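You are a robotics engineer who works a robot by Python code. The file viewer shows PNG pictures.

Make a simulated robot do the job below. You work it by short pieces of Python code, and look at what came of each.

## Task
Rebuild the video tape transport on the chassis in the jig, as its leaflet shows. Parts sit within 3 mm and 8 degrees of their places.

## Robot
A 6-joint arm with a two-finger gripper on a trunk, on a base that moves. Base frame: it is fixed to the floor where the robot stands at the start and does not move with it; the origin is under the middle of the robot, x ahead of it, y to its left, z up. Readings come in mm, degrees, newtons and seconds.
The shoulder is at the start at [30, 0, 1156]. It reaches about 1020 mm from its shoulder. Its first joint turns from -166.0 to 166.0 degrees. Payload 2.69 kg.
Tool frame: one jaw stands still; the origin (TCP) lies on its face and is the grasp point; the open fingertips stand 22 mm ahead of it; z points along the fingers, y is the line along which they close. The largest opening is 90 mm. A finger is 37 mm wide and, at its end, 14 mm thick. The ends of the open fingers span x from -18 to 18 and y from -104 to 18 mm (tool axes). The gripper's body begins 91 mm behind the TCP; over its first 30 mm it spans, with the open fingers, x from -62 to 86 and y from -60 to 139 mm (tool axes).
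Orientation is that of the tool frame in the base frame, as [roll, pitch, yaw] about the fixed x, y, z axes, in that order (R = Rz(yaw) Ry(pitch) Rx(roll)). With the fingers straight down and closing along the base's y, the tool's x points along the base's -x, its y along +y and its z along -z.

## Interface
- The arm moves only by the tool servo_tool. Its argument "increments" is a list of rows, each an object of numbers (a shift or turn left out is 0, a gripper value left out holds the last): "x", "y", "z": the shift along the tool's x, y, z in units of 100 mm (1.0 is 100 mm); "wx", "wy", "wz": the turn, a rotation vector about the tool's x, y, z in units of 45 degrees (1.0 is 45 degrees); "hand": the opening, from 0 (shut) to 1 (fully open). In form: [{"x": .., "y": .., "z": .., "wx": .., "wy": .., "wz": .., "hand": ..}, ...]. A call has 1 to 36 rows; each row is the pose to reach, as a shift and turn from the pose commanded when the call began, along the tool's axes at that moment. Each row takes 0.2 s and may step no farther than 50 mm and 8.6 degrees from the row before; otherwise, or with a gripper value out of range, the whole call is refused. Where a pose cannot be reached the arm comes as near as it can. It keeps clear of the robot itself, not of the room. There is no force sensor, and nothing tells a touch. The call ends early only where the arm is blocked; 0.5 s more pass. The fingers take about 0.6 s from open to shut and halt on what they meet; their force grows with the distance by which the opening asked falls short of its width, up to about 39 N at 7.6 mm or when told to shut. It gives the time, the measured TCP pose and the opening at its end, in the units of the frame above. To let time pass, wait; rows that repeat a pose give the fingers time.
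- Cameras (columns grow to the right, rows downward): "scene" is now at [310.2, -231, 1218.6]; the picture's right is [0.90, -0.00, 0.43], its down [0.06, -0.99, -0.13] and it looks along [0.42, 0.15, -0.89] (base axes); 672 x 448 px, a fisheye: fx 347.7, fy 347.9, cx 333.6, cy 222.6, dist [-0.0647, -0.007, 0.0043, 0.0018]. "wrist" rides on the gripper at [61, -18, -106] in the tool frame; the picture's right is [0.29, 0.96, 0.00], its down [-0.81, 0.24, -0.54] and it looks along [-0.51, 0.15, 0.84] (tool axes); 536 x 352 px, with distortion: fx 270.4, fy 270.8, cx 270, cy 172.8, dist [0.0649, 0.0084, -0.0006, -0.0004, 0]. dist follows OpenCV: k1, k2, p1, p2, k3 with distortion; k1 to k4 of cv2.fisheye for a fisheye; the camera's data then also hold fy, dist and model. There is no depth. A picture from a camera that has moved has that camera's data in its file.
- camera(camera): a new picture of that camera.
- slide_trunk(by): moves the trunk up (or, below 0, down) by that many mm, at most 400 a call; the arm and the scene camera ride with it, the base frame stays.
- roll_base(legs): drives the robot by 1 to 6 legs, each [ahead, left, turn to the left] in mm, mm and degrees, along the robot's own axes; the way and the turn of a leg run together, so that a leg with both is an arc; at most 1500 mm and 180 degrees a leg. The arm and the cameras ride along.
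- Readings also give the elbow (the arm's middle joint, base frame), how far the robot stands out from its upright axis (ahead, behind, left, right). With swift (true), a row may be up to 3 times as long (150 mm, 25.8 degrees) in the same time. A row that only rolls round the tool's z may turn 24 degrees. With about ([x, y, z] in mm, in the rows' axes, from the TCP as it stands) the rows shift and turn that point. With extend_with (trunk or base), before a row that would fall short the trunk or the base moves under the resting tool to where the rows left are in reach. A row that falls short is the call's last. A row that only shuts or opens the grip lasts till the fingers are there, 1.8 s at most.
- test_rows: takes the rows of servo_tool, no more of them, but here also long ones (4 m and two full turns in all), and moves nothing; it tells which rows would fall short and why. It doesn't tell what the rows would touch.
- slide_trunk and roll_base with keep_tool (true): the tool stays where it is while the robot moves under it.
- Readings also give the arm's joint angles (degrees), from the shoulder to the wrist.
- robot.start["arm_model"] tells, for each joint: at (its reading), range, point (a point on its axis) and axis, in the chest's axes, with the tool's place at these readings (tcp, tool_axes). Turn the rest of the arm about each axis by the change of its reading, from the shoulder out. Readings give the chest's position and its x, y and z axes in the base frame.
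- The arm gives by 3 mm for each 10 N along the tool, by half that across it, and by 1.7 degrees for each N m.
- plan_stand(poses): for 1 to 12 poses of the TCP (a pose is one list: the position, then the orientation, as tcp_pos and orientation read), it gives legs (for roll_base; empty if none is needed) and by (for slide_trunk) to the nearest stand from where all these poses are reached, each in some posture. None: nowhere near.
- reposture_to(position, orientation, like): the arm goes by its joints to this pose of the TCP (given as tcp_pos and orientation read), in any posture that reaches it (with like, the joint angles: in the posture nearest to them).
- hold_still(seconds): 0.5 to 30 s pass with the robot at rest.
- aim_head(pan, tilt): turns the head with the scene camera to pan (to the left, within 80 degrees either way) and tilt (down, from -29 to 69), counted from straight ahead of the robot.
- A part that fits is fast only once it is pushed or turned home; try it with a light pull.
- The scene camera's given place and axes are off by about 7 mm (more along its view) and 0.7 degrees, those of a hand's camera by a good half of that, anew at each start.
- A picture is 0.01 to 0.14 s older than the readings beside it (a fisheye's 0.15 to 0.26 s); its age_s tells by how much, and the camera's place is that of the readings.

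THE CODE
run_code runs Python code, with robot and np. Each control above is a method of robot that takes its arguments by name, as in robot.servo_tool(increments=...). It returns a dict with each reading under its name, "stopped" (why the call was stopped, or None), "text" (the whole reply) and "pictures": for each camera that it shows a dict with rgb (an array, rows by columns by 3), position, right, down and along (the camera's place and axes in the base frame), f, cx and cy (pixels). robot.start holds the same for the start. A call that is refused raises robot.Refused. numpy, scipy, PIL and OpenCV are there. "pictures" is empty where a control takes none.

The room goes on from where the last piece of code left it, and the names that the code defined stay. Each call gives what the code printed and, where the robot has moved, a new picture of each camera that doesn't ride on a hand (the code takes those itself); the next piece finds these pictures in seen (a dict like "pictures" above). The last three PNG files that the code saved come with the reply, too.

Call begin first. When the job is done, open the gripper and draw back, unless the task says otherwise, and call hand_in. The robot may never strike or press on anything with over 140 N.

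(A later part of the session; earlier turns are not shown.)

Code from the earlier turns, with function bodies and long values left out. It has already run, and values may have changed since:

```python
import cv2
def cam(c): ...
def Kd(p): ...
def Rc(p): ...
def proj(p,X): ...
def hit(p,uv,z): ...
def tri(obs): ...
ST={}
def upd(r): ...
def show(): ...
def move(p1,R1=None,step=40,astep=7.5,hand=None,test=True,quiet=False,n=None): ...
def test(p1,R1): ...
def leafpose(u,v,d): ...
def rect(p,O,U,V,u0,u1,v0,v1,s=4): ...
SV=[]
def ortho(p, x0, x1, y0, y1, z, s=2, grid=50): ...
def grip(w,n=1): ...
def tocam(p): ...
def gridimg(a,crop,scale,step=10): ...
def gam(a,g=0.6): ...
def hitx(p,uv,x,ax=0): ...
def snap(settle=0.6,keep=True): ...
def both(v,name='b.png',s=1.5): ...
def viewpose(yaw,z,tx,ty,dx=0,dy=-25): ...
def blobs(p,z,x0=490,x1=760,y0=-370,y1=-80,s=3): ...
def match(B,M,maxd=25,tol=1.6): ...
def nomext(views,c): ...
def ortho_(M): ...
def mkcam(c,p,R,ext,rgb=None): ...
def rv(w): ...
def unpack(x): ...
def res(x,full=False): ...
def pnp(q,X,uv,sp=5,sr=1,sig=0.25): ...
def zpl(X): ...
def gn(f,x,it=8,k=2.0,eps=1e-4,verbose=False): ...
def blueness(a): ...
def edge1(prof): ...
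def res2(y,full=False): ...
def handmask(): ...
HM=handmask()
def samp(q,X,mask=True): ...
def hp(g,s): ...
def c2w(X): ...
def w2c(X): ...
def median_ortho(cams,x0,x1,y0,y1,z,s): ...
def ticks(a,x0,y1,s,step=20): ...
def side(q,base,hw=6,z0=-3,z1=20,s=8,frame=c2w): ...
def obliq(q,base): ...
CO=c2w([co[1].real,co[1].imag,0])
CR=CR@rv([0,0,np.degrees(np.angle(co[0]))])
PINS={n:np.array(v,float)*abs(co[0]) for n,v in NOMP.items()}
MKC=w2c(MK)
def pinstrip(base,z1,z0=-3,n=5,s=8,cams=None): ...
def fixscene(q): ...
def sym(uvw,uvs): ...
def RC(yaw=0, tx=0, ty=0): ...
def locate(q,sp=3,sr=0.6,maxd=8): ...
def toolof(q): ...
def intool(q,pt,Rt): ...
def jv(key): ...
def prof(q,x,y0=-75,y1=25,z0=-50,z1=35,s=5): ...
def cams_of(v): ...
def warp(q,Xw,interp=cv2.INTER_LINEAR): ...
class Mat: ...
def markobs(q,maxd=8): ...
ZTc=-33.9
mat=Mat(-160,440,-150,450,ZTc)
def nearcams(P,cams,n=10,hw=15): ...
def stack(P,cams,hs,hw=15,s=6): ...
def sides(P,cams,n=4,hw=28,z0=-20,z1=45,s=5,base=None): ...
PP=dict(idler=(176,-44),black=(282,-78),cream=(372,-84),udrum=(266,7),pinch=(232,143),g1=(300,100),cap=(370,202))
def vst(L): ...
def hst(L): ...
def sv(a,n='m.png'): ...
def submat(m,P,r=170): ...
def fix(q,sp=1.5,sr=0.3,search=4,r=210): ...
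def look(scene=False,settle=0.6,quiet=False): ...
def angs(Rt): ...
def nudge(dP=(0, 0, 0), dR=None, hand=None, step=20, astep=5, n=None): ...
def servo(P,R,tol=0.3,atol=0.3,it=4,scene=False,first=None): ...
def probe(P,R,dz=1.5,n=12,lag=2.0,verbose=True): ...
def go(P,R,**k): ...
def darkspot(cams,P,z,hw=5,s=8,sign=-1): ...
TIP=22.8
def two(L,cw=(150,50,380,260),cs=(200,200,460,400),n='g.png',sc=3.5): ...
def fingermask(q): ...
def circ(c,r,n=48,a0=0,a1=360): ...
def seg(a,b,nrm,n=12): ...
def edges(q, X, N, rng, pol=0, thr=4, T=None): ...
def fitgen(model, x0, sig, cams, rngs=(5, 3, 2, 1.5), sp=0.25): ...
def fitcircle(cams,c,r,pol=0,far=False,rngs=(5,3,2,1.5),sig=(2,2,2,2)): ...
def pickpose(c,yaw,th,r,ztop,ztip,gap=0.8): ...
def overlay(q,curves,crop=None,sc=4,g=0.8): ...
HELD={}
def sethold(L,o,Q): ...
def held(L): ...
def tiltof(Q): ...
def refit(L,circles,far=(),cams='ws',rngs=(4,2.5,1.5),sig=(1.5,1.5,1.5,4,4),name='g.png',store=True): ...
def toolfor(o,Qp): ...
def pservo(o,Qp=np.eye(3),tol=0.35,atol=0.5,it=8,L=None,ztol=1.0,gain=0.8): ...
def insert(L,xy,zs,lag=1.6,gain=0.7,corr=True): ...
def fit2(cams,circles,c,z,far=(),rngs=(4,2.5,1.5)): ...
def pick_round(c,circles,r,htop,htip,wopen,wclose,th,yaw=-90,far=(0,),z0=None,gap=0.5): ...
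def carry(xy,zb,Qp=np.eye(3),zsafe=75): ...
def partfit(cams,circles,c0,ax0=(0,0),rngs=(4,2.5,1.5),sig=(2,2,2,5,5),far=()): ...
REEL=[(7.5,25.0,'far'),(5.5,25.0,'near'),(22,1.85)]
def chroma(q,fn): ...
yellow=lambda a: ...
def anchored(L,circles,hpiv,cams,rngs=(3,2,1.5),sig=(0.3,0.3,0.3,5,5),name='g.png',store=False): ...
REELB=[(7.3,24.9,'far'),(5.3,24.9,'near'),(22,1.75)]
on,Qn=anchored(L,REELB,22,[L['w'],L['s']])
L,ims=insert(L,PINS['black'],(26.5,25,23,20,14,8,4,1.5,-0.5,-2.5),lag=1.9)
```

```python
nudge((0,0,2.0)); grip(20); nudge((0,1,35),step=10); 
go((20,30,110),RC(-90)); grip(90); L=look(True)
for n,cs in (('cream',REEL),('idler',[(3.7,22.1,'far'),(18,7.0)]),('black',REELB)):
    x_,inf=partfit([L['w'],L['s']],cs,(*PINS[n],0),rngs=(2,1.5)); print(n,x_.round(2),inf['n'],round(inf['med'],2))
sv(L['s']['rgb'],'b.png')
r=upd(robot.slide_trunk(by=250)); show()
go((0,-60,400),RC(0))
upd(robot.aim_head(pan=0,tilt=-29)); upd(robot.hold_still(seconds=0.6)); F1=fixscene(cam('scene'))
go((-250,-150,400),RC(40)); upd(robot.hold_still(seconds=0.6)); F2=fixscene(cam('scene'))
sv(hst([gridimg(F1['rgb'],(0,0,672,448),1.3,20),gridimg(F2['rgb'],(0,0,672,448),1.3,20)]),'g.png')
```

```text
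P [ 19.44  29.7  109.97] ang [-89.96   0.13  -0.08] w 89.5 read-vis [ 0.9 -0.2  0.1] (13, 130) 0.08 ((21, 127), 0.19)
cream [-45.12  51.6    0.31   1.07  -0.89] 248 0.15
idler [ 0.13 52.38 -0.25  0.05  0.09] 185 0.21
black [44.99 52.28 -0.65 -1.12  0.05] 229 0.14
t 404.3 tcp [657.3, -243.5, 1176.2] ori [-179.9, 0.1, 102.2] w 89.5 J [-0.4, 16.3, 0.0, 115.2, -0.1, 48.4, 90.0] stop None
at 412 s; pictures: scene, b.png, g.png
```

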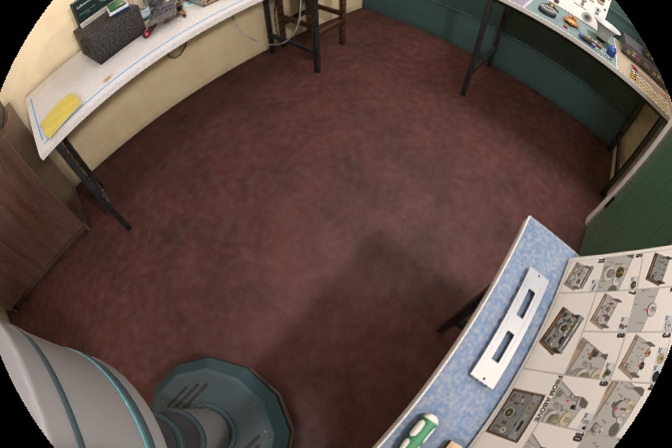

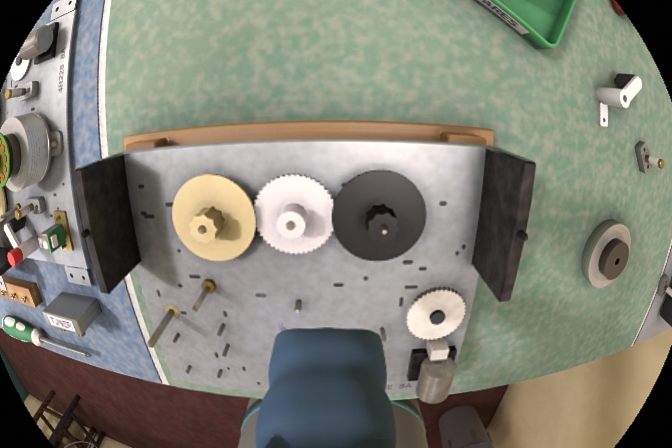

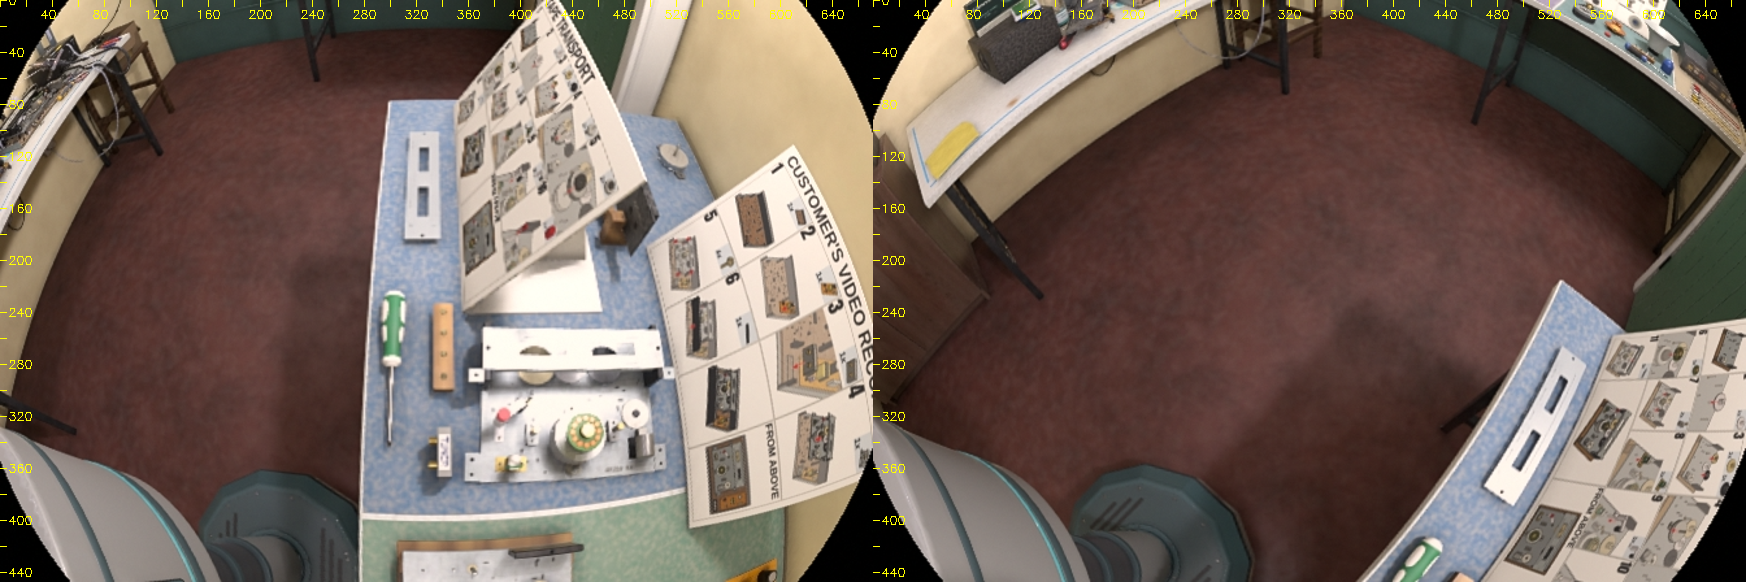

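```python
print(w2c(hit(F2,[(462,96),(604,195),(586,225),(581,253),(439,332),(129,229),(317,72)],5))[:,:2])
print(w2c(hit(F2,[(530,215),(579,256),(671,128),(510,5)],781))[:,:2])
print(w2c(hit(F1,[(300,78),(524,92),(517,124)],781))[:,:2])
rb=ST['r']['robot x, y, heading']; print(w2c([rb[0],rb[1],0]),rb, np.degrees(np.arctan2(CR[1,1],CR[0,1])))
print(w2c(tri([(SV[0],(453,158)),(F1,(518,120))])[0]), w2c(tri([(SV[0],(397,349)),(F1,(506,166))])[0]))
```

```text
[[-2102.76   -671.161]
 [-2125.096   445.605]
 [-1784.508   360.962]
 [-1590.11    381.719]
 [ -804.847   -83.705]
 [ -239.227 -1470.332]
 [-1669.201 -1475.192]]
[[ -859.342  -143.494]
 [ -856.218     2.815]
 [-1935.785   422.466]
 [-1985.245  -542.193]]
[[-855.627 -142.233]
 [-865.488  480.02 ]
 [-722.8    395.18 ]]
[  17.981 -458.289 -815.415] [179.0, -345.7, 11.7] 12.270771130159574
[-716.374  387.497  -13.535] [-485.444  227.989   87.948]
at 412 s; pictures: none, as the robot has not moved
```

```python
go((18,-50,400),RC(0)); upd(robot.aim_head(pan=0,tilt=0))
def base_c():
    rb=ST['r']['robot x, y, heading']; P=w2c([rb[0],rb[1],0])[:2]; return P,rb[2]-np.degrees(np.arctan2(CR[1,0],CR[0,0]))
def leg_to(P,hd=None):
    B,h=base_c(); d=np.array(P,float)-B; c,s=np.cos(np.radians(h)),np.sin(np.radians(h))
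    legs=[]
    if np.linalg.norm(d)>1: legs.append([float(d[0]*c+d[1]*s),float(-d[0]*s+d[1]*c),0.])
    if hd is not None: legs.append([0.,0.,float((hd-h+180)%360-180)])
    r=upd(robot.roll_base(legs=legs)); print('base',base_c(),r['stopped'],r['stands out']); 
    if r['stopped']: raise RuntimeError(r['stopped'])
print(base_c())
leg_to((-100,-510)); leg_to((-1200,-510))
```

```text
(array([  18.002, -458.192]), np.float64(89.42923922524204))
base (array([-102.256, -515.646]), np.float64(89.62923922524205)) None [462.0, 270.0, 270.0, 270.0]
base (array([-1234.021,  -507.217]), np.float64(89.62923922524205)) None [462.0, 270.0, 270.0, 270.0]
at 423 s; pictures: scene
```

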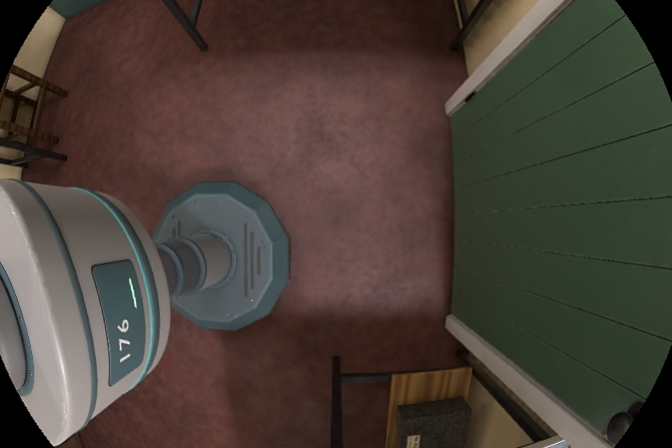

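```python
F3=fixscene(cam('scene'))
print(w2c(hit(F3,[(453,150),(452,300),(447,320),(335,357),(462,350)],0))[:,:2], w2c(hit(F3,(620,425),1000)))
leg_to(base_c()[0],20)
leg_to((-1195,0))
upd(robot.hold_still(seconds=0.6)); F4=fixscene(cam('scene')); print(w2c(ST['p']))
```

```text
[[-1644.914   371.424]
 [-1054.243   370.594]
 [ -972.162   355.168]
 [ -830.448   -89.012]
 [ -833.145   436.097]] [-1046.099   344.425   185.298]
base (array([-1231.085,  -506.423]), np.float64(20.32923922524204)) None [462.0, 270.0, 270.0, 270.0]
base (array([-1198.908,     5.227]), np.float64(20.72923922524204)) None [461.0, 270.0, 270.0, 270.0]
[-811.993  151.488  395.723]
at 430 s; pictures: scene
```

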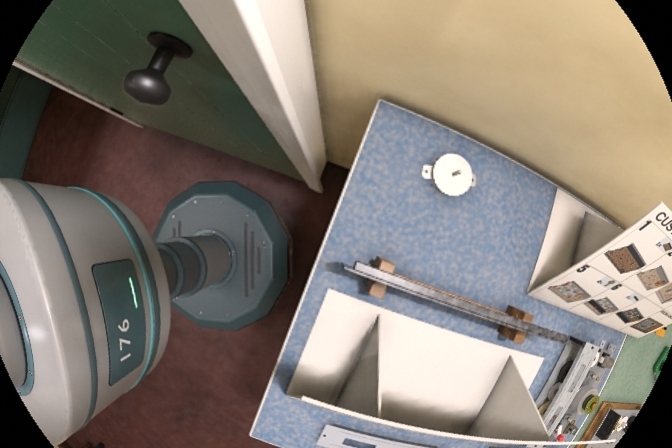

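```python
print(w2c(hit(F4,[(380,99),(555,186),(453,174)],781)), w2c(hit(F4,[(322,190),(328,163)],0)))
upd(robot.aim_head(pan=0,tilt=20))
go((-760,300,330),RC(0))
DV=[]
for P in ((-700,370,180),(-660,365,120),(-740,380,110),(-712,385,80)):
    go(P,RC(0)); DV.append(snap(0.8,False))
both(DV[-1]); both(DV[1],'g.png')
```

```text
[[-856.472  464.196  -33.539]
 [-517.774  460.62   -33.487]
 [-711.709  396.698  -33.589]] [[-943.581  362.451 -814.666]
 [-959.661  465.3   -814.555]]
at 442 s; pictures: scene, b.png, g.png
```

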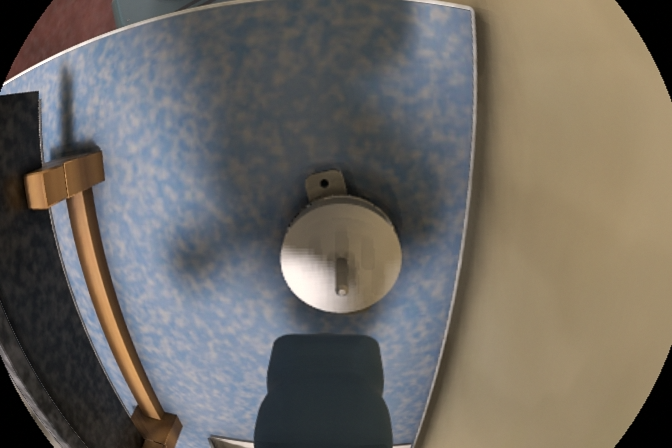

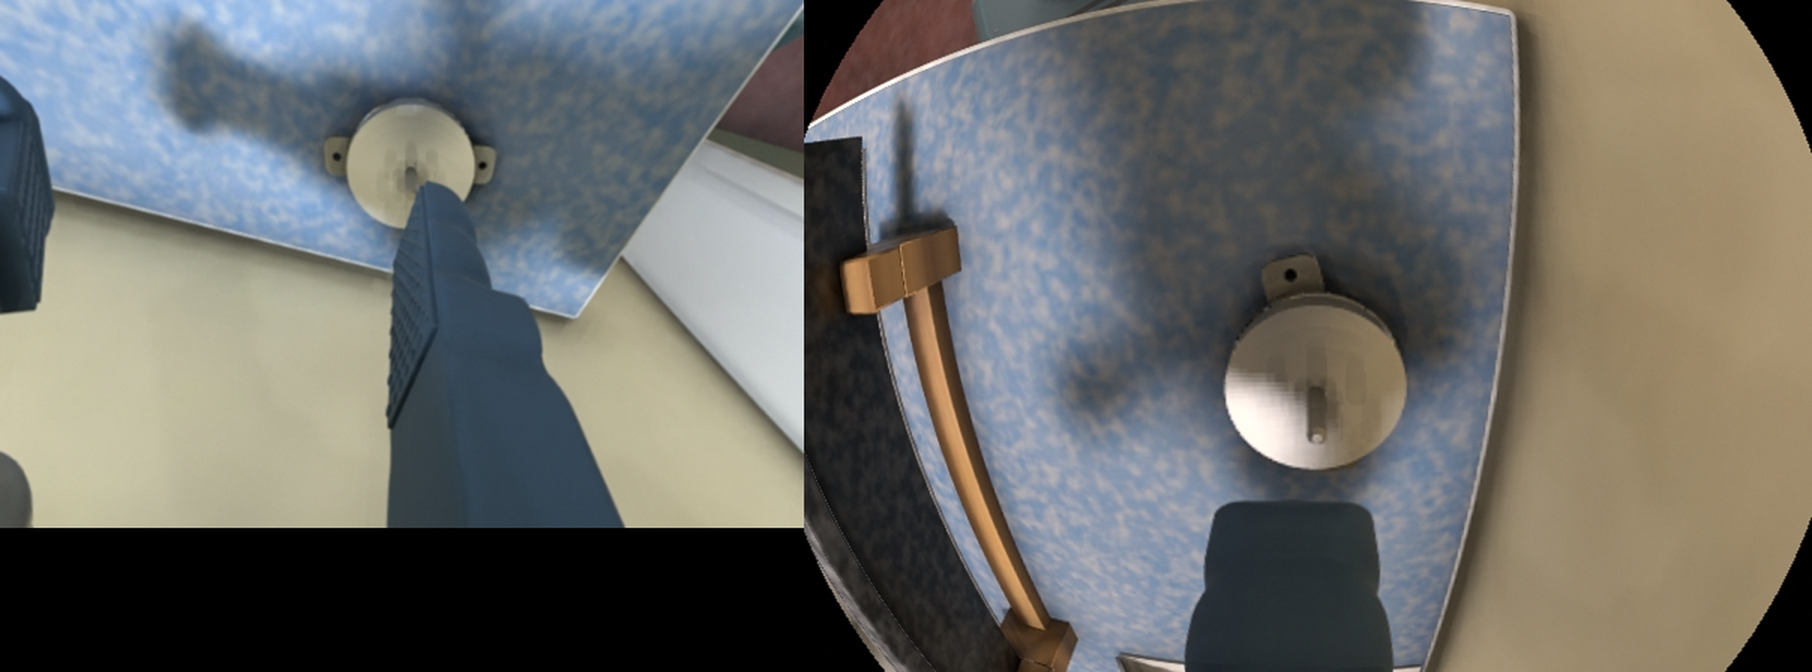

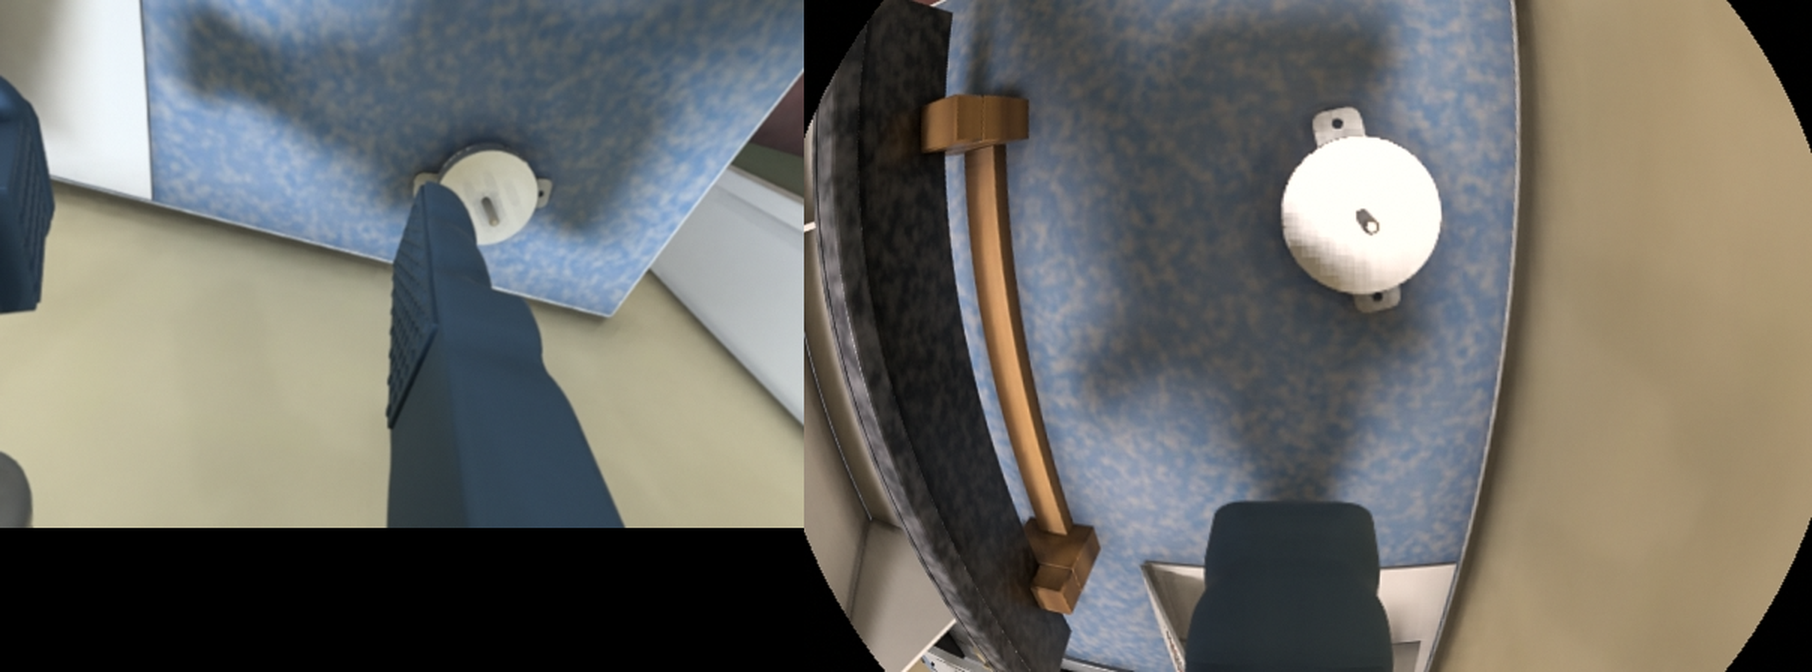

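```python
def feat_any(s,q):
    a,m,rs=warp(q,c2w(s.G)); a=a.astype(np.float32)+1
    sm=cv2.GaussianBlur(a,(0,0),1.5)
    if getattr(s,'blue',False):
        ok=(sm[...,2]>0.93*sm[...,0])&(sm[...,1]>0.97*sm[...,0])&(sm[...,1]>45)&(sm[...,0]<215)
        for (cx,cy,rr) in getattr(s,'holes',()): ok&=np.hypot(s.G[...,0]-cx,s.G[...,1]-cy)>rr
    else: ok=(sm[...,1]>1.03*sm[...,0])&(sm[...,1]<1.55*sm[...,0])&(sm[...,1]>1.01*sm[...,2])&(sm[...,1]>50)
    m=m&ok&(rs>0.55); m=cv2.erode(m.astype(np.uint8),np.ones((5,5),np.uint8))>0
    g=np.where(m,np.log(a[...,0]),np.nan).astype(np.float32); g=hp(g,5)
    return np.clip(g,-0.15,0.15),rs
Mat.feat=feat_any
_sub=submat
def submat(m,P,r=170):
    s=_sub(m,P,r); s.blue=getattr(m,'blue',False); s.holes=getattr(m,'holes',()); return s
matG=mat
matB=Mat(-850,-525,250,455,ZTc); matB.blue=True; matB.holes=[(-712,392,42)]
DC0=[q for v in DV for q in cams_of(v)]; DC=list(DC0)
matB.build([DC[1]])
for it in range(4):
    st=[]
    for i,q in enumerate(DC):
        X,uv=matB.corr(q,5 if it==0 else 3,step=14)
        if len(X)<8: st.append((len(X),None)); continue
        o,y_,e=pnp(DC0[i],X,uv,1.0,0.2,0.25); DC[i]=o
        st.append((len(X),round(float(np.median(np.linalg.norm(proj(o,X)-uv,axis=1))),2),y_[:3].round(1).tolist()))
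    matB.build([q for q,s_ in zip(DC,st) if s_[1] is not None])
print(st)
X,e=tri([(DC[6],(274,119)),(DC[7],(342,292)),(DC[2],(328,147)),(DC[3],(378,151))]); print(w2c(X),e)
X,e=tri([(DC[6],(321,110)),(DC[7],(324,183)),(DC[3],(356,82))]); e1=w2c(X); print(e1,e)
X,e=tri([(DC[6],(224,104.5)),(DC[3],(382,197.5))]); e2=w2c(X); print(e2,e)
PP['ldrum']=(e1+e2)[:2]/2
sv(sides(PP['ldrum'],DC,4,hw=36,z0=-25,z1=60),'b.png')
```

```text
[(328, 0.06, [-0.8, -1.1, 0.2]), (435, 0.05, [-0.1, -0.2, 0.0]), (392, 0.06, [-0.7, -1.4, 1.0]), (375, 0.05, [-0.2, -0.3, 0.6]), (228, 0.08, [-0.7, -0.7, -0.6]), (290, 0.04, [-0.6, 0.2, -0.9]), (257, 0.09, [-0.1, -1.4, 0.6]), (313, 0.04, [0.2, -0.4, 0.3])]
[-715.091  388.788   11.756] [array([-1.4,  7.4]), array([-3. , -2.6]), array([-0.4, -2.3]), array([-3.2,  1. ])]
[-753.398  381.238  -30.287] [array([-0.1,  0.1]), array([ 0.5, -0. ]), array([-0.6, -0. ])]
[-679.194  398.792  -29.406] [array([ 0.1, -0. ]), array([0.1, 0.1])]
at 442 s; pictures: b.png
```

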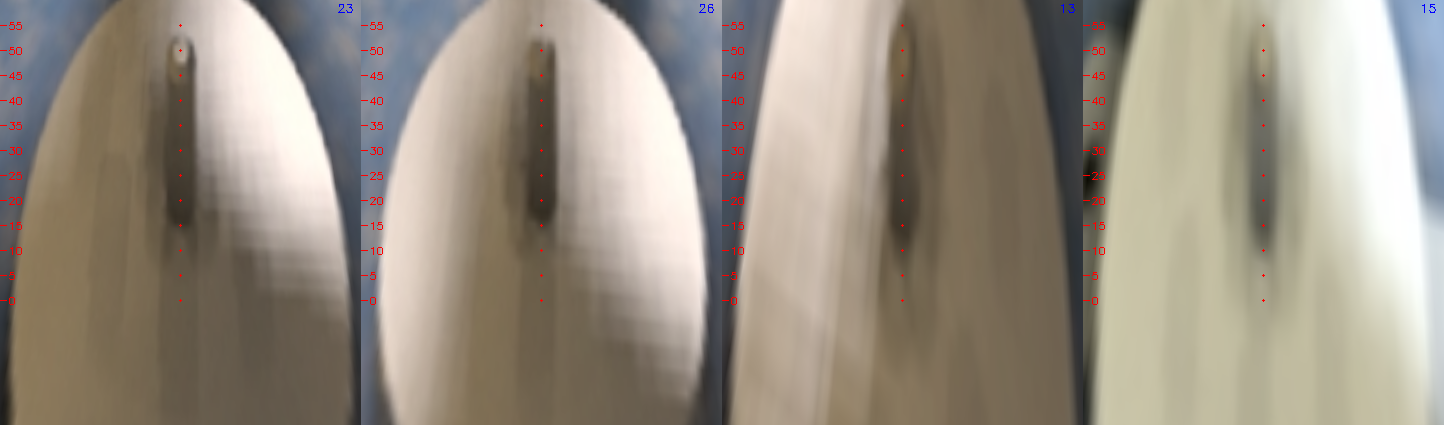

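```python
for q in DC: q['fm']=HM['scene' if q['model']=='fisheye' else 'wrist']==0
x_,inf=fitcircle(DC,(*PP['ldrum'],ZTc+20),31,rngs=(3,2,1.5)); print(x_-[0,0,ZTc,0],inf['sd'],inf['n'],inf['med'])
cL=x_[:2]; hL=x_[2]-ZTc
for e in (e1,e2):
    y_,inf=fitcircle(DC,e,2.1,rngs=(2,1.5),pol=1); print(y_-[0,0,ZTc,0],inf['n'],inf['med'])
sv(stack(cL,DC,(3,4,5,18,20,22),50,2.5),'b.png')
sv(stack(cL,DC,(44,46,48,50,52),8,16),'g.png')
```

```text
[-716.267  389.797   20.174   31.333] [0.02  0.018 0.052 0.013] 433 0.15049983784449578
[-753.458  380.984    4.085    1.717] 480 0.22668326957731938
[-679.046  398.77     3.743    1.871] 300 0.1186357037522969
at 442 s; pictures: b.png, g.png
```

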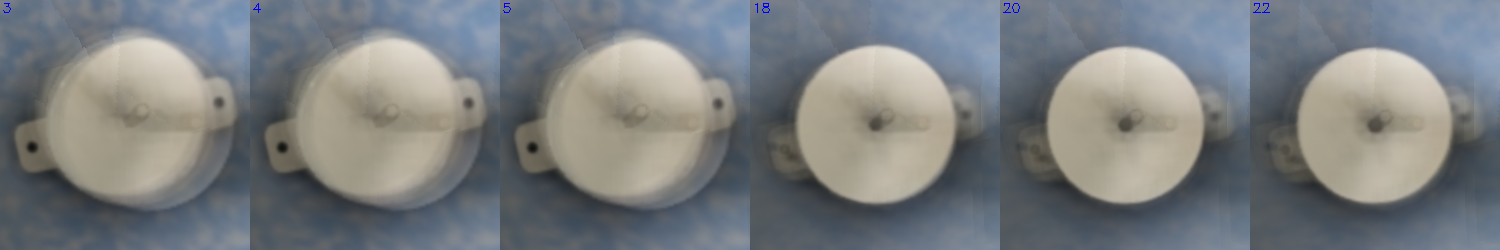

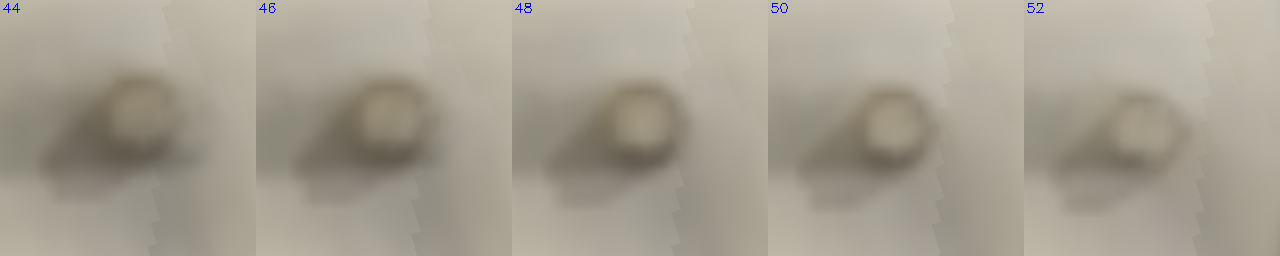

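```python
mat=matB; PP['ldrum']=cL
grip(20)
P=np.array([cL[0]-3.6,cL[1],ZTc+20+TIP+1.0])
L=servo(P+[-1.5,0,35],RC(0),0.7)
nudge((0,0,-30),step=10); L=look()
nudge(P-L['P']); L=look(True)
two(L,(150,50,380,260),(200,180,460,390))
```

```text
servo 2 err [-0.37  0.34  0.43] ang [ 0.18  0.18 -0.05] (0, 78) 0.11
P [-722.15  390.68   14.66] ang [ 0.17  0.2  -0.08] w 19.9 read-vis [0.3 0.8 1.2] (0, 63) 0.16 
P [-720.42  390.91   10.13] ang [0.21 0.15 0.  ] w 19.9 read-vis [-1.3  0.6 -0.4] (0, 61) 0.15 ((0, 121), 0.09)
at 449 s; pictures: scene, g.png
```

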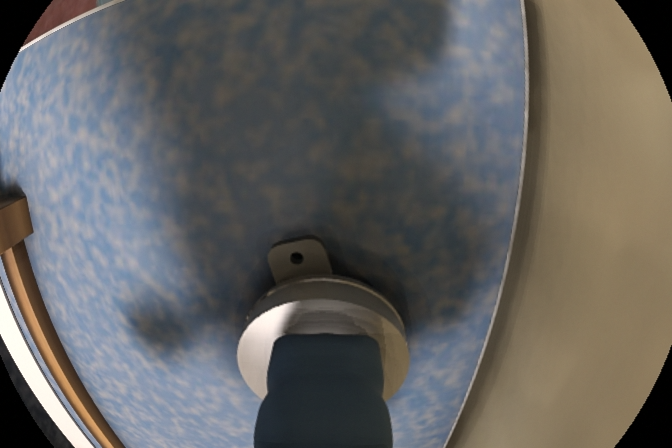

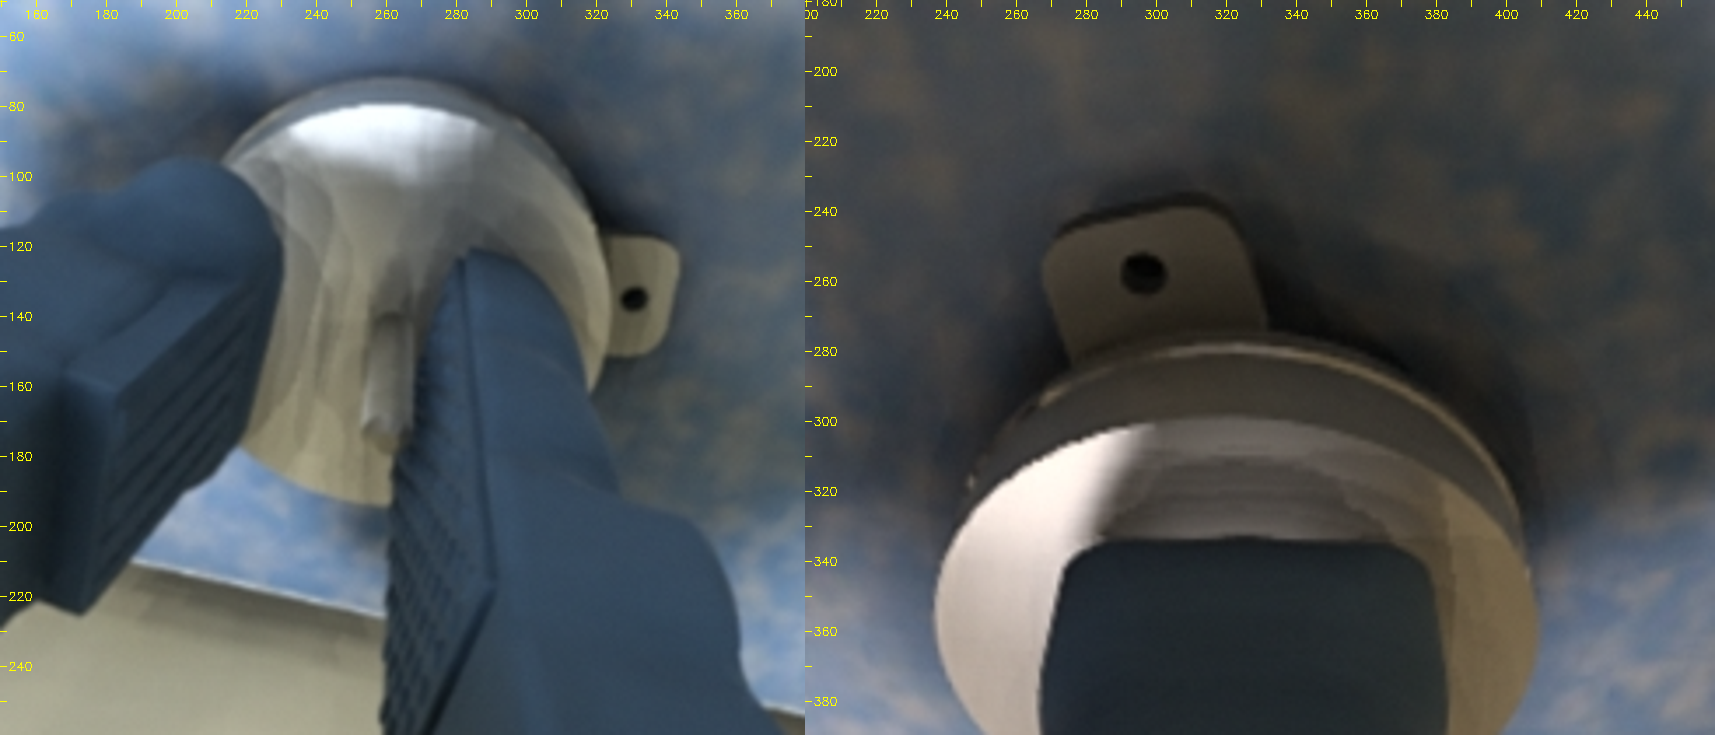

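```python
nudge((1.3,-0.9,-0.2)); L=look()
grip(10); grip(0); L=look(True); L0=dict(L)
nudge((0,0,15),step=4); L=look(True)
sv(vst([hst([gridimg(l['w']['rgb'],(150,50,380,220),3),gridimg(l['s']['rgb'],(200,210,460,380),3)]) for l in (L0,L)]),'g.png')
```

```text
P [-718.87  389.92    9.76] ang [ 0.18  0.16 -0.04] w 19.9 read-vis [-1.8 -0.6 -0.4] (0, 62) 0.17 
P [-718.63  390.14    9.83] ang [ 0.21 -0.04  0.12] w 5.8 read-vis [-1.   0.3 -0.5] (0, 69) 0.13 ((0, 121), 0.09)
P [-718.56  389.15   25.37] ang [0.18 0.08 0.06] w 5.8 read-vis [-0.8 -0.1 -0.8] (0, 73) 0.14 ((0, 132), 0.09)
at 454 s; pictures: scene, g.png
```

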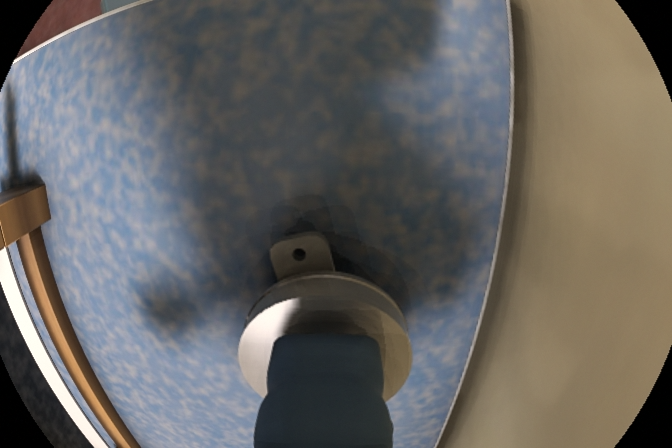

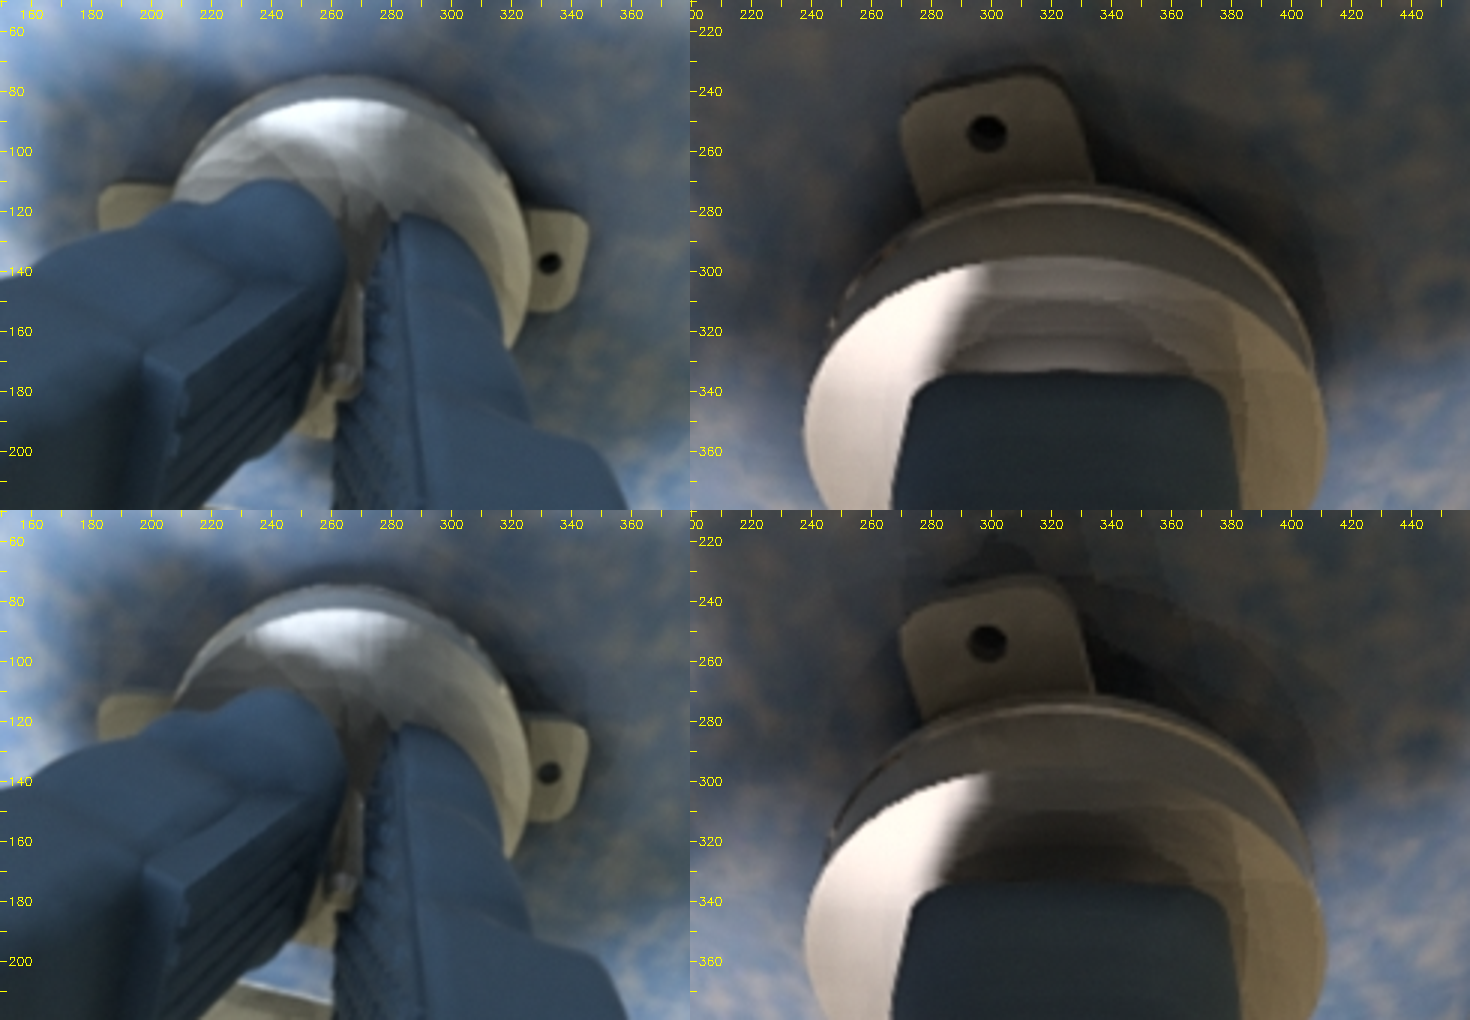

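```python
def poseQ(x): return rv([x[3],x[4],0])@rv([0,0,x[5]])
def Qpose(o,Q):
    t=tiltof(Q); Z=rv([t[0],t[1],0]).T@Q
    return np.r_[o,t,np.degrees(np.arctan2(Z[1,0],Z[0,0]))]
def fit6(cams,feats,x0,sig,rngs=(4,2.5,1.5),piv=0):
    # sig holds for the point piv above the origin
    pre=[]
    for f in feats:
        if f[0]=='c':
            X,N=circ(f[1],f[2],100 if f[2]>10 else 30); T=np.cross(N,[0,0,1.]); pre.append((X,N,T,f[3],f[4] if len(f)>4 else 0))
        else:
            a,b=np.array(f[1],float),np.array(f[2],float); n=max(4,int(np.linalg.norm(b-a)/(1.2 if np.linalg.norm(b-a)<60 else 4)))
            X,N=seg(a,b,f[3],n); T=np.tile((b-a)/np.linalg.norm(b-a),(n,1)); pre.append((X,N,T,f[4] if len(f)>4 else 'all',f[5] if len(f)>5 else 0))
    def model(x,q):
        Q=poseQ(x); out=[]
        for X,N,T,mode,pol in pre:
            X=c2w((X-[0,0,piv])@Q.T+x[:3]); N=N@Q.T@CR.T; T=T@Q.T@CR.T
            d=q['position']-X; f=(d*N).sum(1)/np.linalg.norm(d,axis=1)
            keep=f<0.02 if mode=='far' else (f>-0.02 if mode=='near' else np.ones(len(X),bool))
            if 'keep' in q: keep=keep&q['keep'](X)
            out.append((X,N,T,pol,keep))
        return out
    x0=np.array(x0,float); x0[:3]+=poseQ(x0)[:,2]*piv
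    x,inf=fitgen(model,x0,sig,cams,rngs)
    inf['curves']=[e[0][::2] for e in model(x,cams[0])]
    x[:3]-=poseQ(x)[:,2]*piv
    return x,inf
def darkfm(q,thr=1.45):
    a=cv2.GaussianBlur(q['rgb'].astype(np.float32),(0,0),0.8)+1
    return q
LD=[('c',(0,0,20),31.2,'all'),('c',(38.1,0,4),1.95,'all',1),('c',(-38.1,0,4),1.95,'all',1)]
x_,inf=fit6([L0['w'],L0['s']],LD,(*PP['ldrum'],ZTc,0,0,13.4),(2,2,.05,.1,.1,5)); print(x_,inf['n'],inf['med'],inf['sd'])
sv(hst([overlay(L0[c],inf['curves']) for c in 'ws']),'g.png')
sethold(L0,x_[:3],poseQ(x_)); print(HELD['o'],HELD['Q'])
nudge((0,-20,130),step=25)
go((-760,300,350),RC(0),step=25)
go((-812,152,400),RC(-69),step=25,astep=5)
leg_to((-1220,-510)); leg_to(base_c()[0],90)
both(snap(0.5,False))
```

```text
[-716.145  389.727  -33.699    0.014    0.123   13.289] 151 0.10857944239718048 [0.031 0.04  0.057 0.083 0.084 0.082]
[ 0.329 -2.51  43.527] [[-0.226 -0.974  0.002]
 [-0.974  0.226 -0.001]
 [ 0.001 -0.003 -1.   ]]
base (array([-1220.982,  -509.848]), np.float64(20.62923922524204)) None [463.0, 270.0, 270.0, 270.0]
base (array([-1221.623,  -507.15 ]), np.float64(90.12923922524205)) None [462.0, 270.0, 270.0, 270.0]
at 468 s; pictures: scene, g.png, b.png
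```

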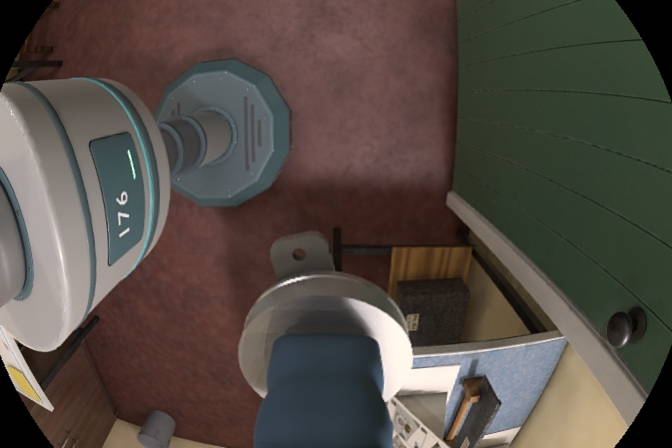

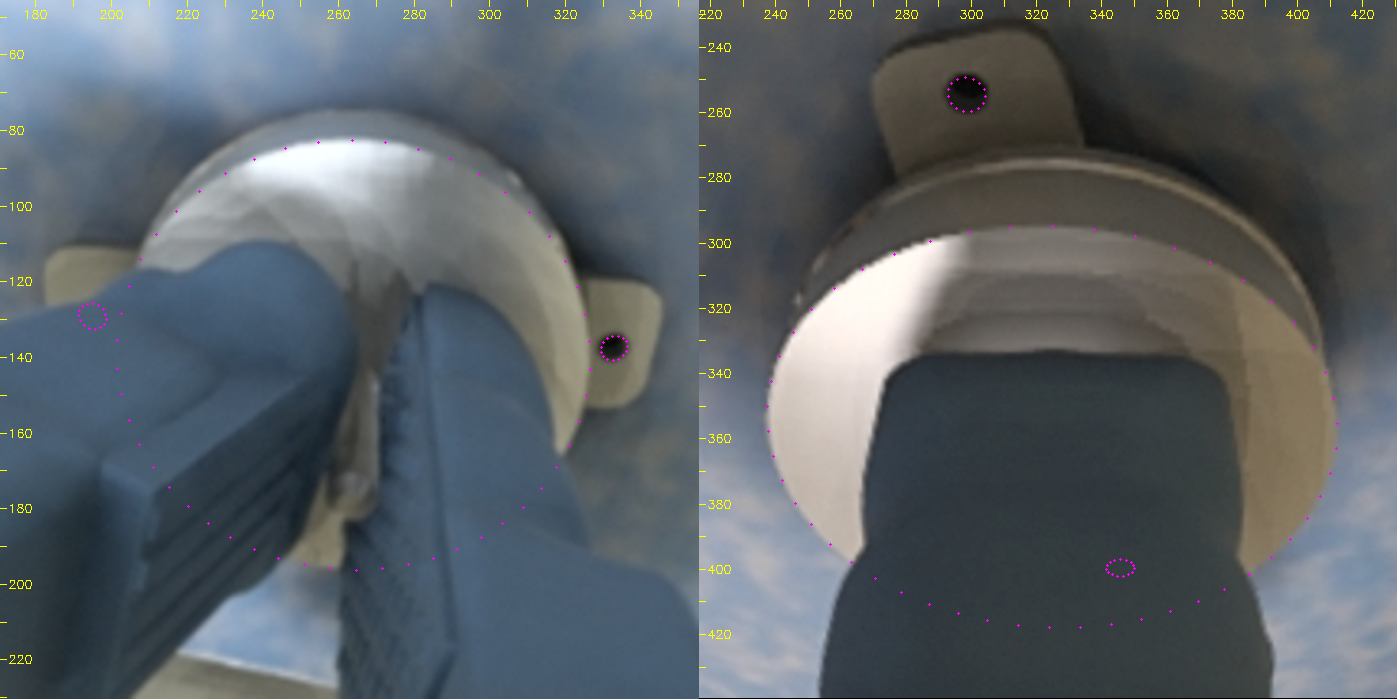

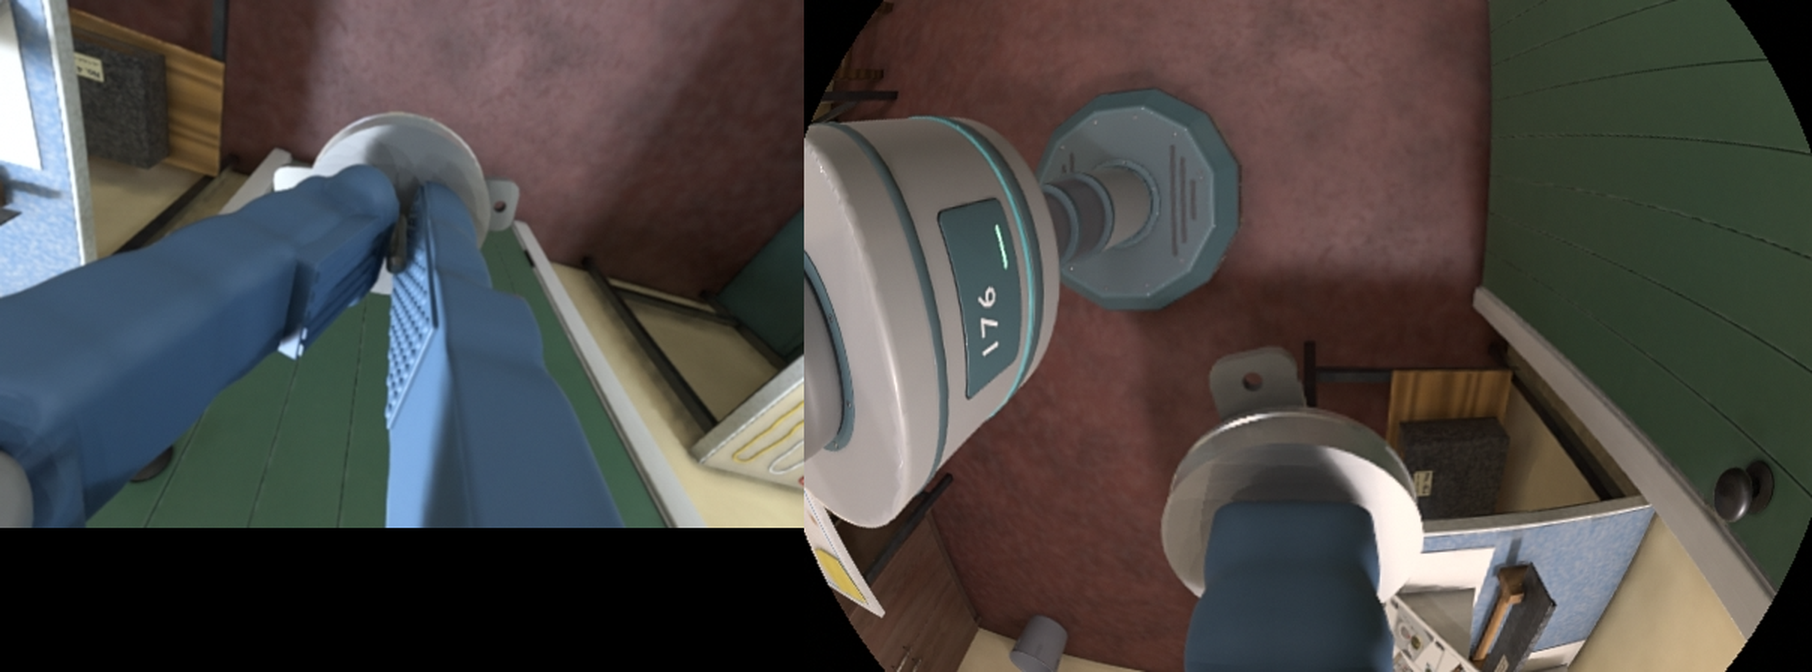

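```python
mat=matG
leg_to((50,-510)); leg_to((50,-465))
r=upd(robot.slide_trunk(by=-200)); 
go((20,-20,150),RC(0),step=25)
def reanchor(maxd=40,use='scene'):
    global CO,CR
    v=snap(0.8,False); qw,qs=cams_of(v); q=qs if use=='scene' else qw
    B=blobs(q,CO[2],CO[0]-170,CO[0]+170,CO[1]-180,CO[1]+180); MKw=c2w(MKC); m=match(B,MKw,maxd)
    print('marks',len(m)); assert len(m)>=9
    uv=np.array([proj(q,B[j,:3]) for i,j in m]); o,y_,e=pnp(q,MKw[[i for i,j in m]],uv,20,2,0.1)
    def shift(qread,qvis):
        global CO,CR
        dR=ortho_(Rc(qread))@Rc(qvis).T
        CO=qread['position']+dR@(CO-qvis['position']); CR=ortho_(dR@CR)
    shift(q,o); print('coarse',y_.round(2),e)
    o=fix(qw,3,0.6); print('fine',o['y'].round(2),o['n'],o['e']); shift(qw,o)
    print(CO,np.degrees(np.arctan2(CR[1,1],CR[0,1])),CR[:,2])
CO0,CR0=CO.copy(),CR.copy()
reanchor()
L=look(True)
```

```text
base (array([  49.672, -491.381]), np.float64(92.02923922524204)) None [462.0, 270.0, 270.0, 270.0]
base (array([  49.088, -465.362]), np.float64(92.02923922524204)) None [462.0, 270.0, 270.0, 270.0]
marks 23
coarse [-0.99 -0.12  0.69  0.09  0.03  0.01] 0.13543661139210622
fine [ 0.54 -0.54  0.14 -0.05  0.01 -0.  ] (19, 51) 0.12
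[ 624.513 -230.119  814.248] 12.261233314887061 [0.    0.001 1.   ]
P [ 19.54 -18.57 148.61] ang [-0.05 -0.03 -0.1 ] w 5.8 read-vis [ 0.  -0.1  0. ] (19, 48) 0.1 ((23, 108), 0.1)
at 483 s; pictures: scene
```

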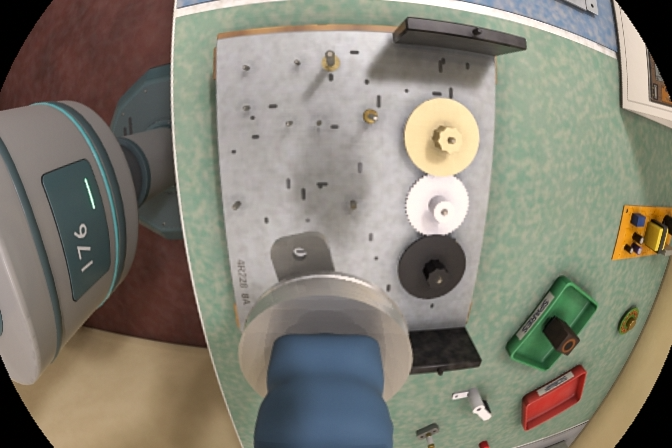

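```python
CO,CR=CO0.copy(),CR0.copy()
def refit6(L,feats,sig=(0.7,0.7,0.5,2,2,3),piv=0,rngs=(3,2,1.5),store=False,cams=None,name='g.png'):
    o,Q=held(L); x0=Qpose(o,Q)
    x_,inf=fit6(cams or [L[c] for c in 'ws' if c in L],feats,x0,sig,rngs,piv)
    print('fit',x_.round(2),'diff',(x_-x0).round(2),'sd',inf['sd'].round(2),inf['n'],round(inf['med'],2))
    if store: sethold(L,x_[:3],poseQ(x_))
    sv(hst([overlay(L[c],inf['curves']) for c in 'ws' if c in L]),name)
    return x_
QD=rv([0,0,-90]); cD=(PINS['d1']+PINS['d2'])/2
P,R=toolfor((*cD,80),QD); print(angs(R)); go(P,R,astep=5)
P,R=toolfor((*cD,24),QD); go(P,R,step=15)
L=pservo((*cD,15),QD,atol=0.35,it=4)
L=look(True); x_=refit6(L,LD,piv=40)
```

```text
[-103.075    0.084    0.136]
  e [-0.9   1.04 10.01] a 0.33 (9, 22) 0.11 5.8
  e [ 0.29  0.05 -0.08] a 0.29 (8, 17) 0.09 5.8
P [  1.28 -39.53  58.44] ang [-102.87    0.28    0.09] w 5.8 read-vis [-0.5  0.2  0.4] (8, 17) 0.09 ((20, 25), 0.2)
fit [  0.29 -42.17  15.8   -0.37  -0.21 -89.54] diff [ 0.01 -0.07  0.87 -0.17 -0.22  0.25] sd [0.04 0.05 0.06 0.1  0.12 0.09] 161 0.25
at 491 s; pictures: scene, g.png
```

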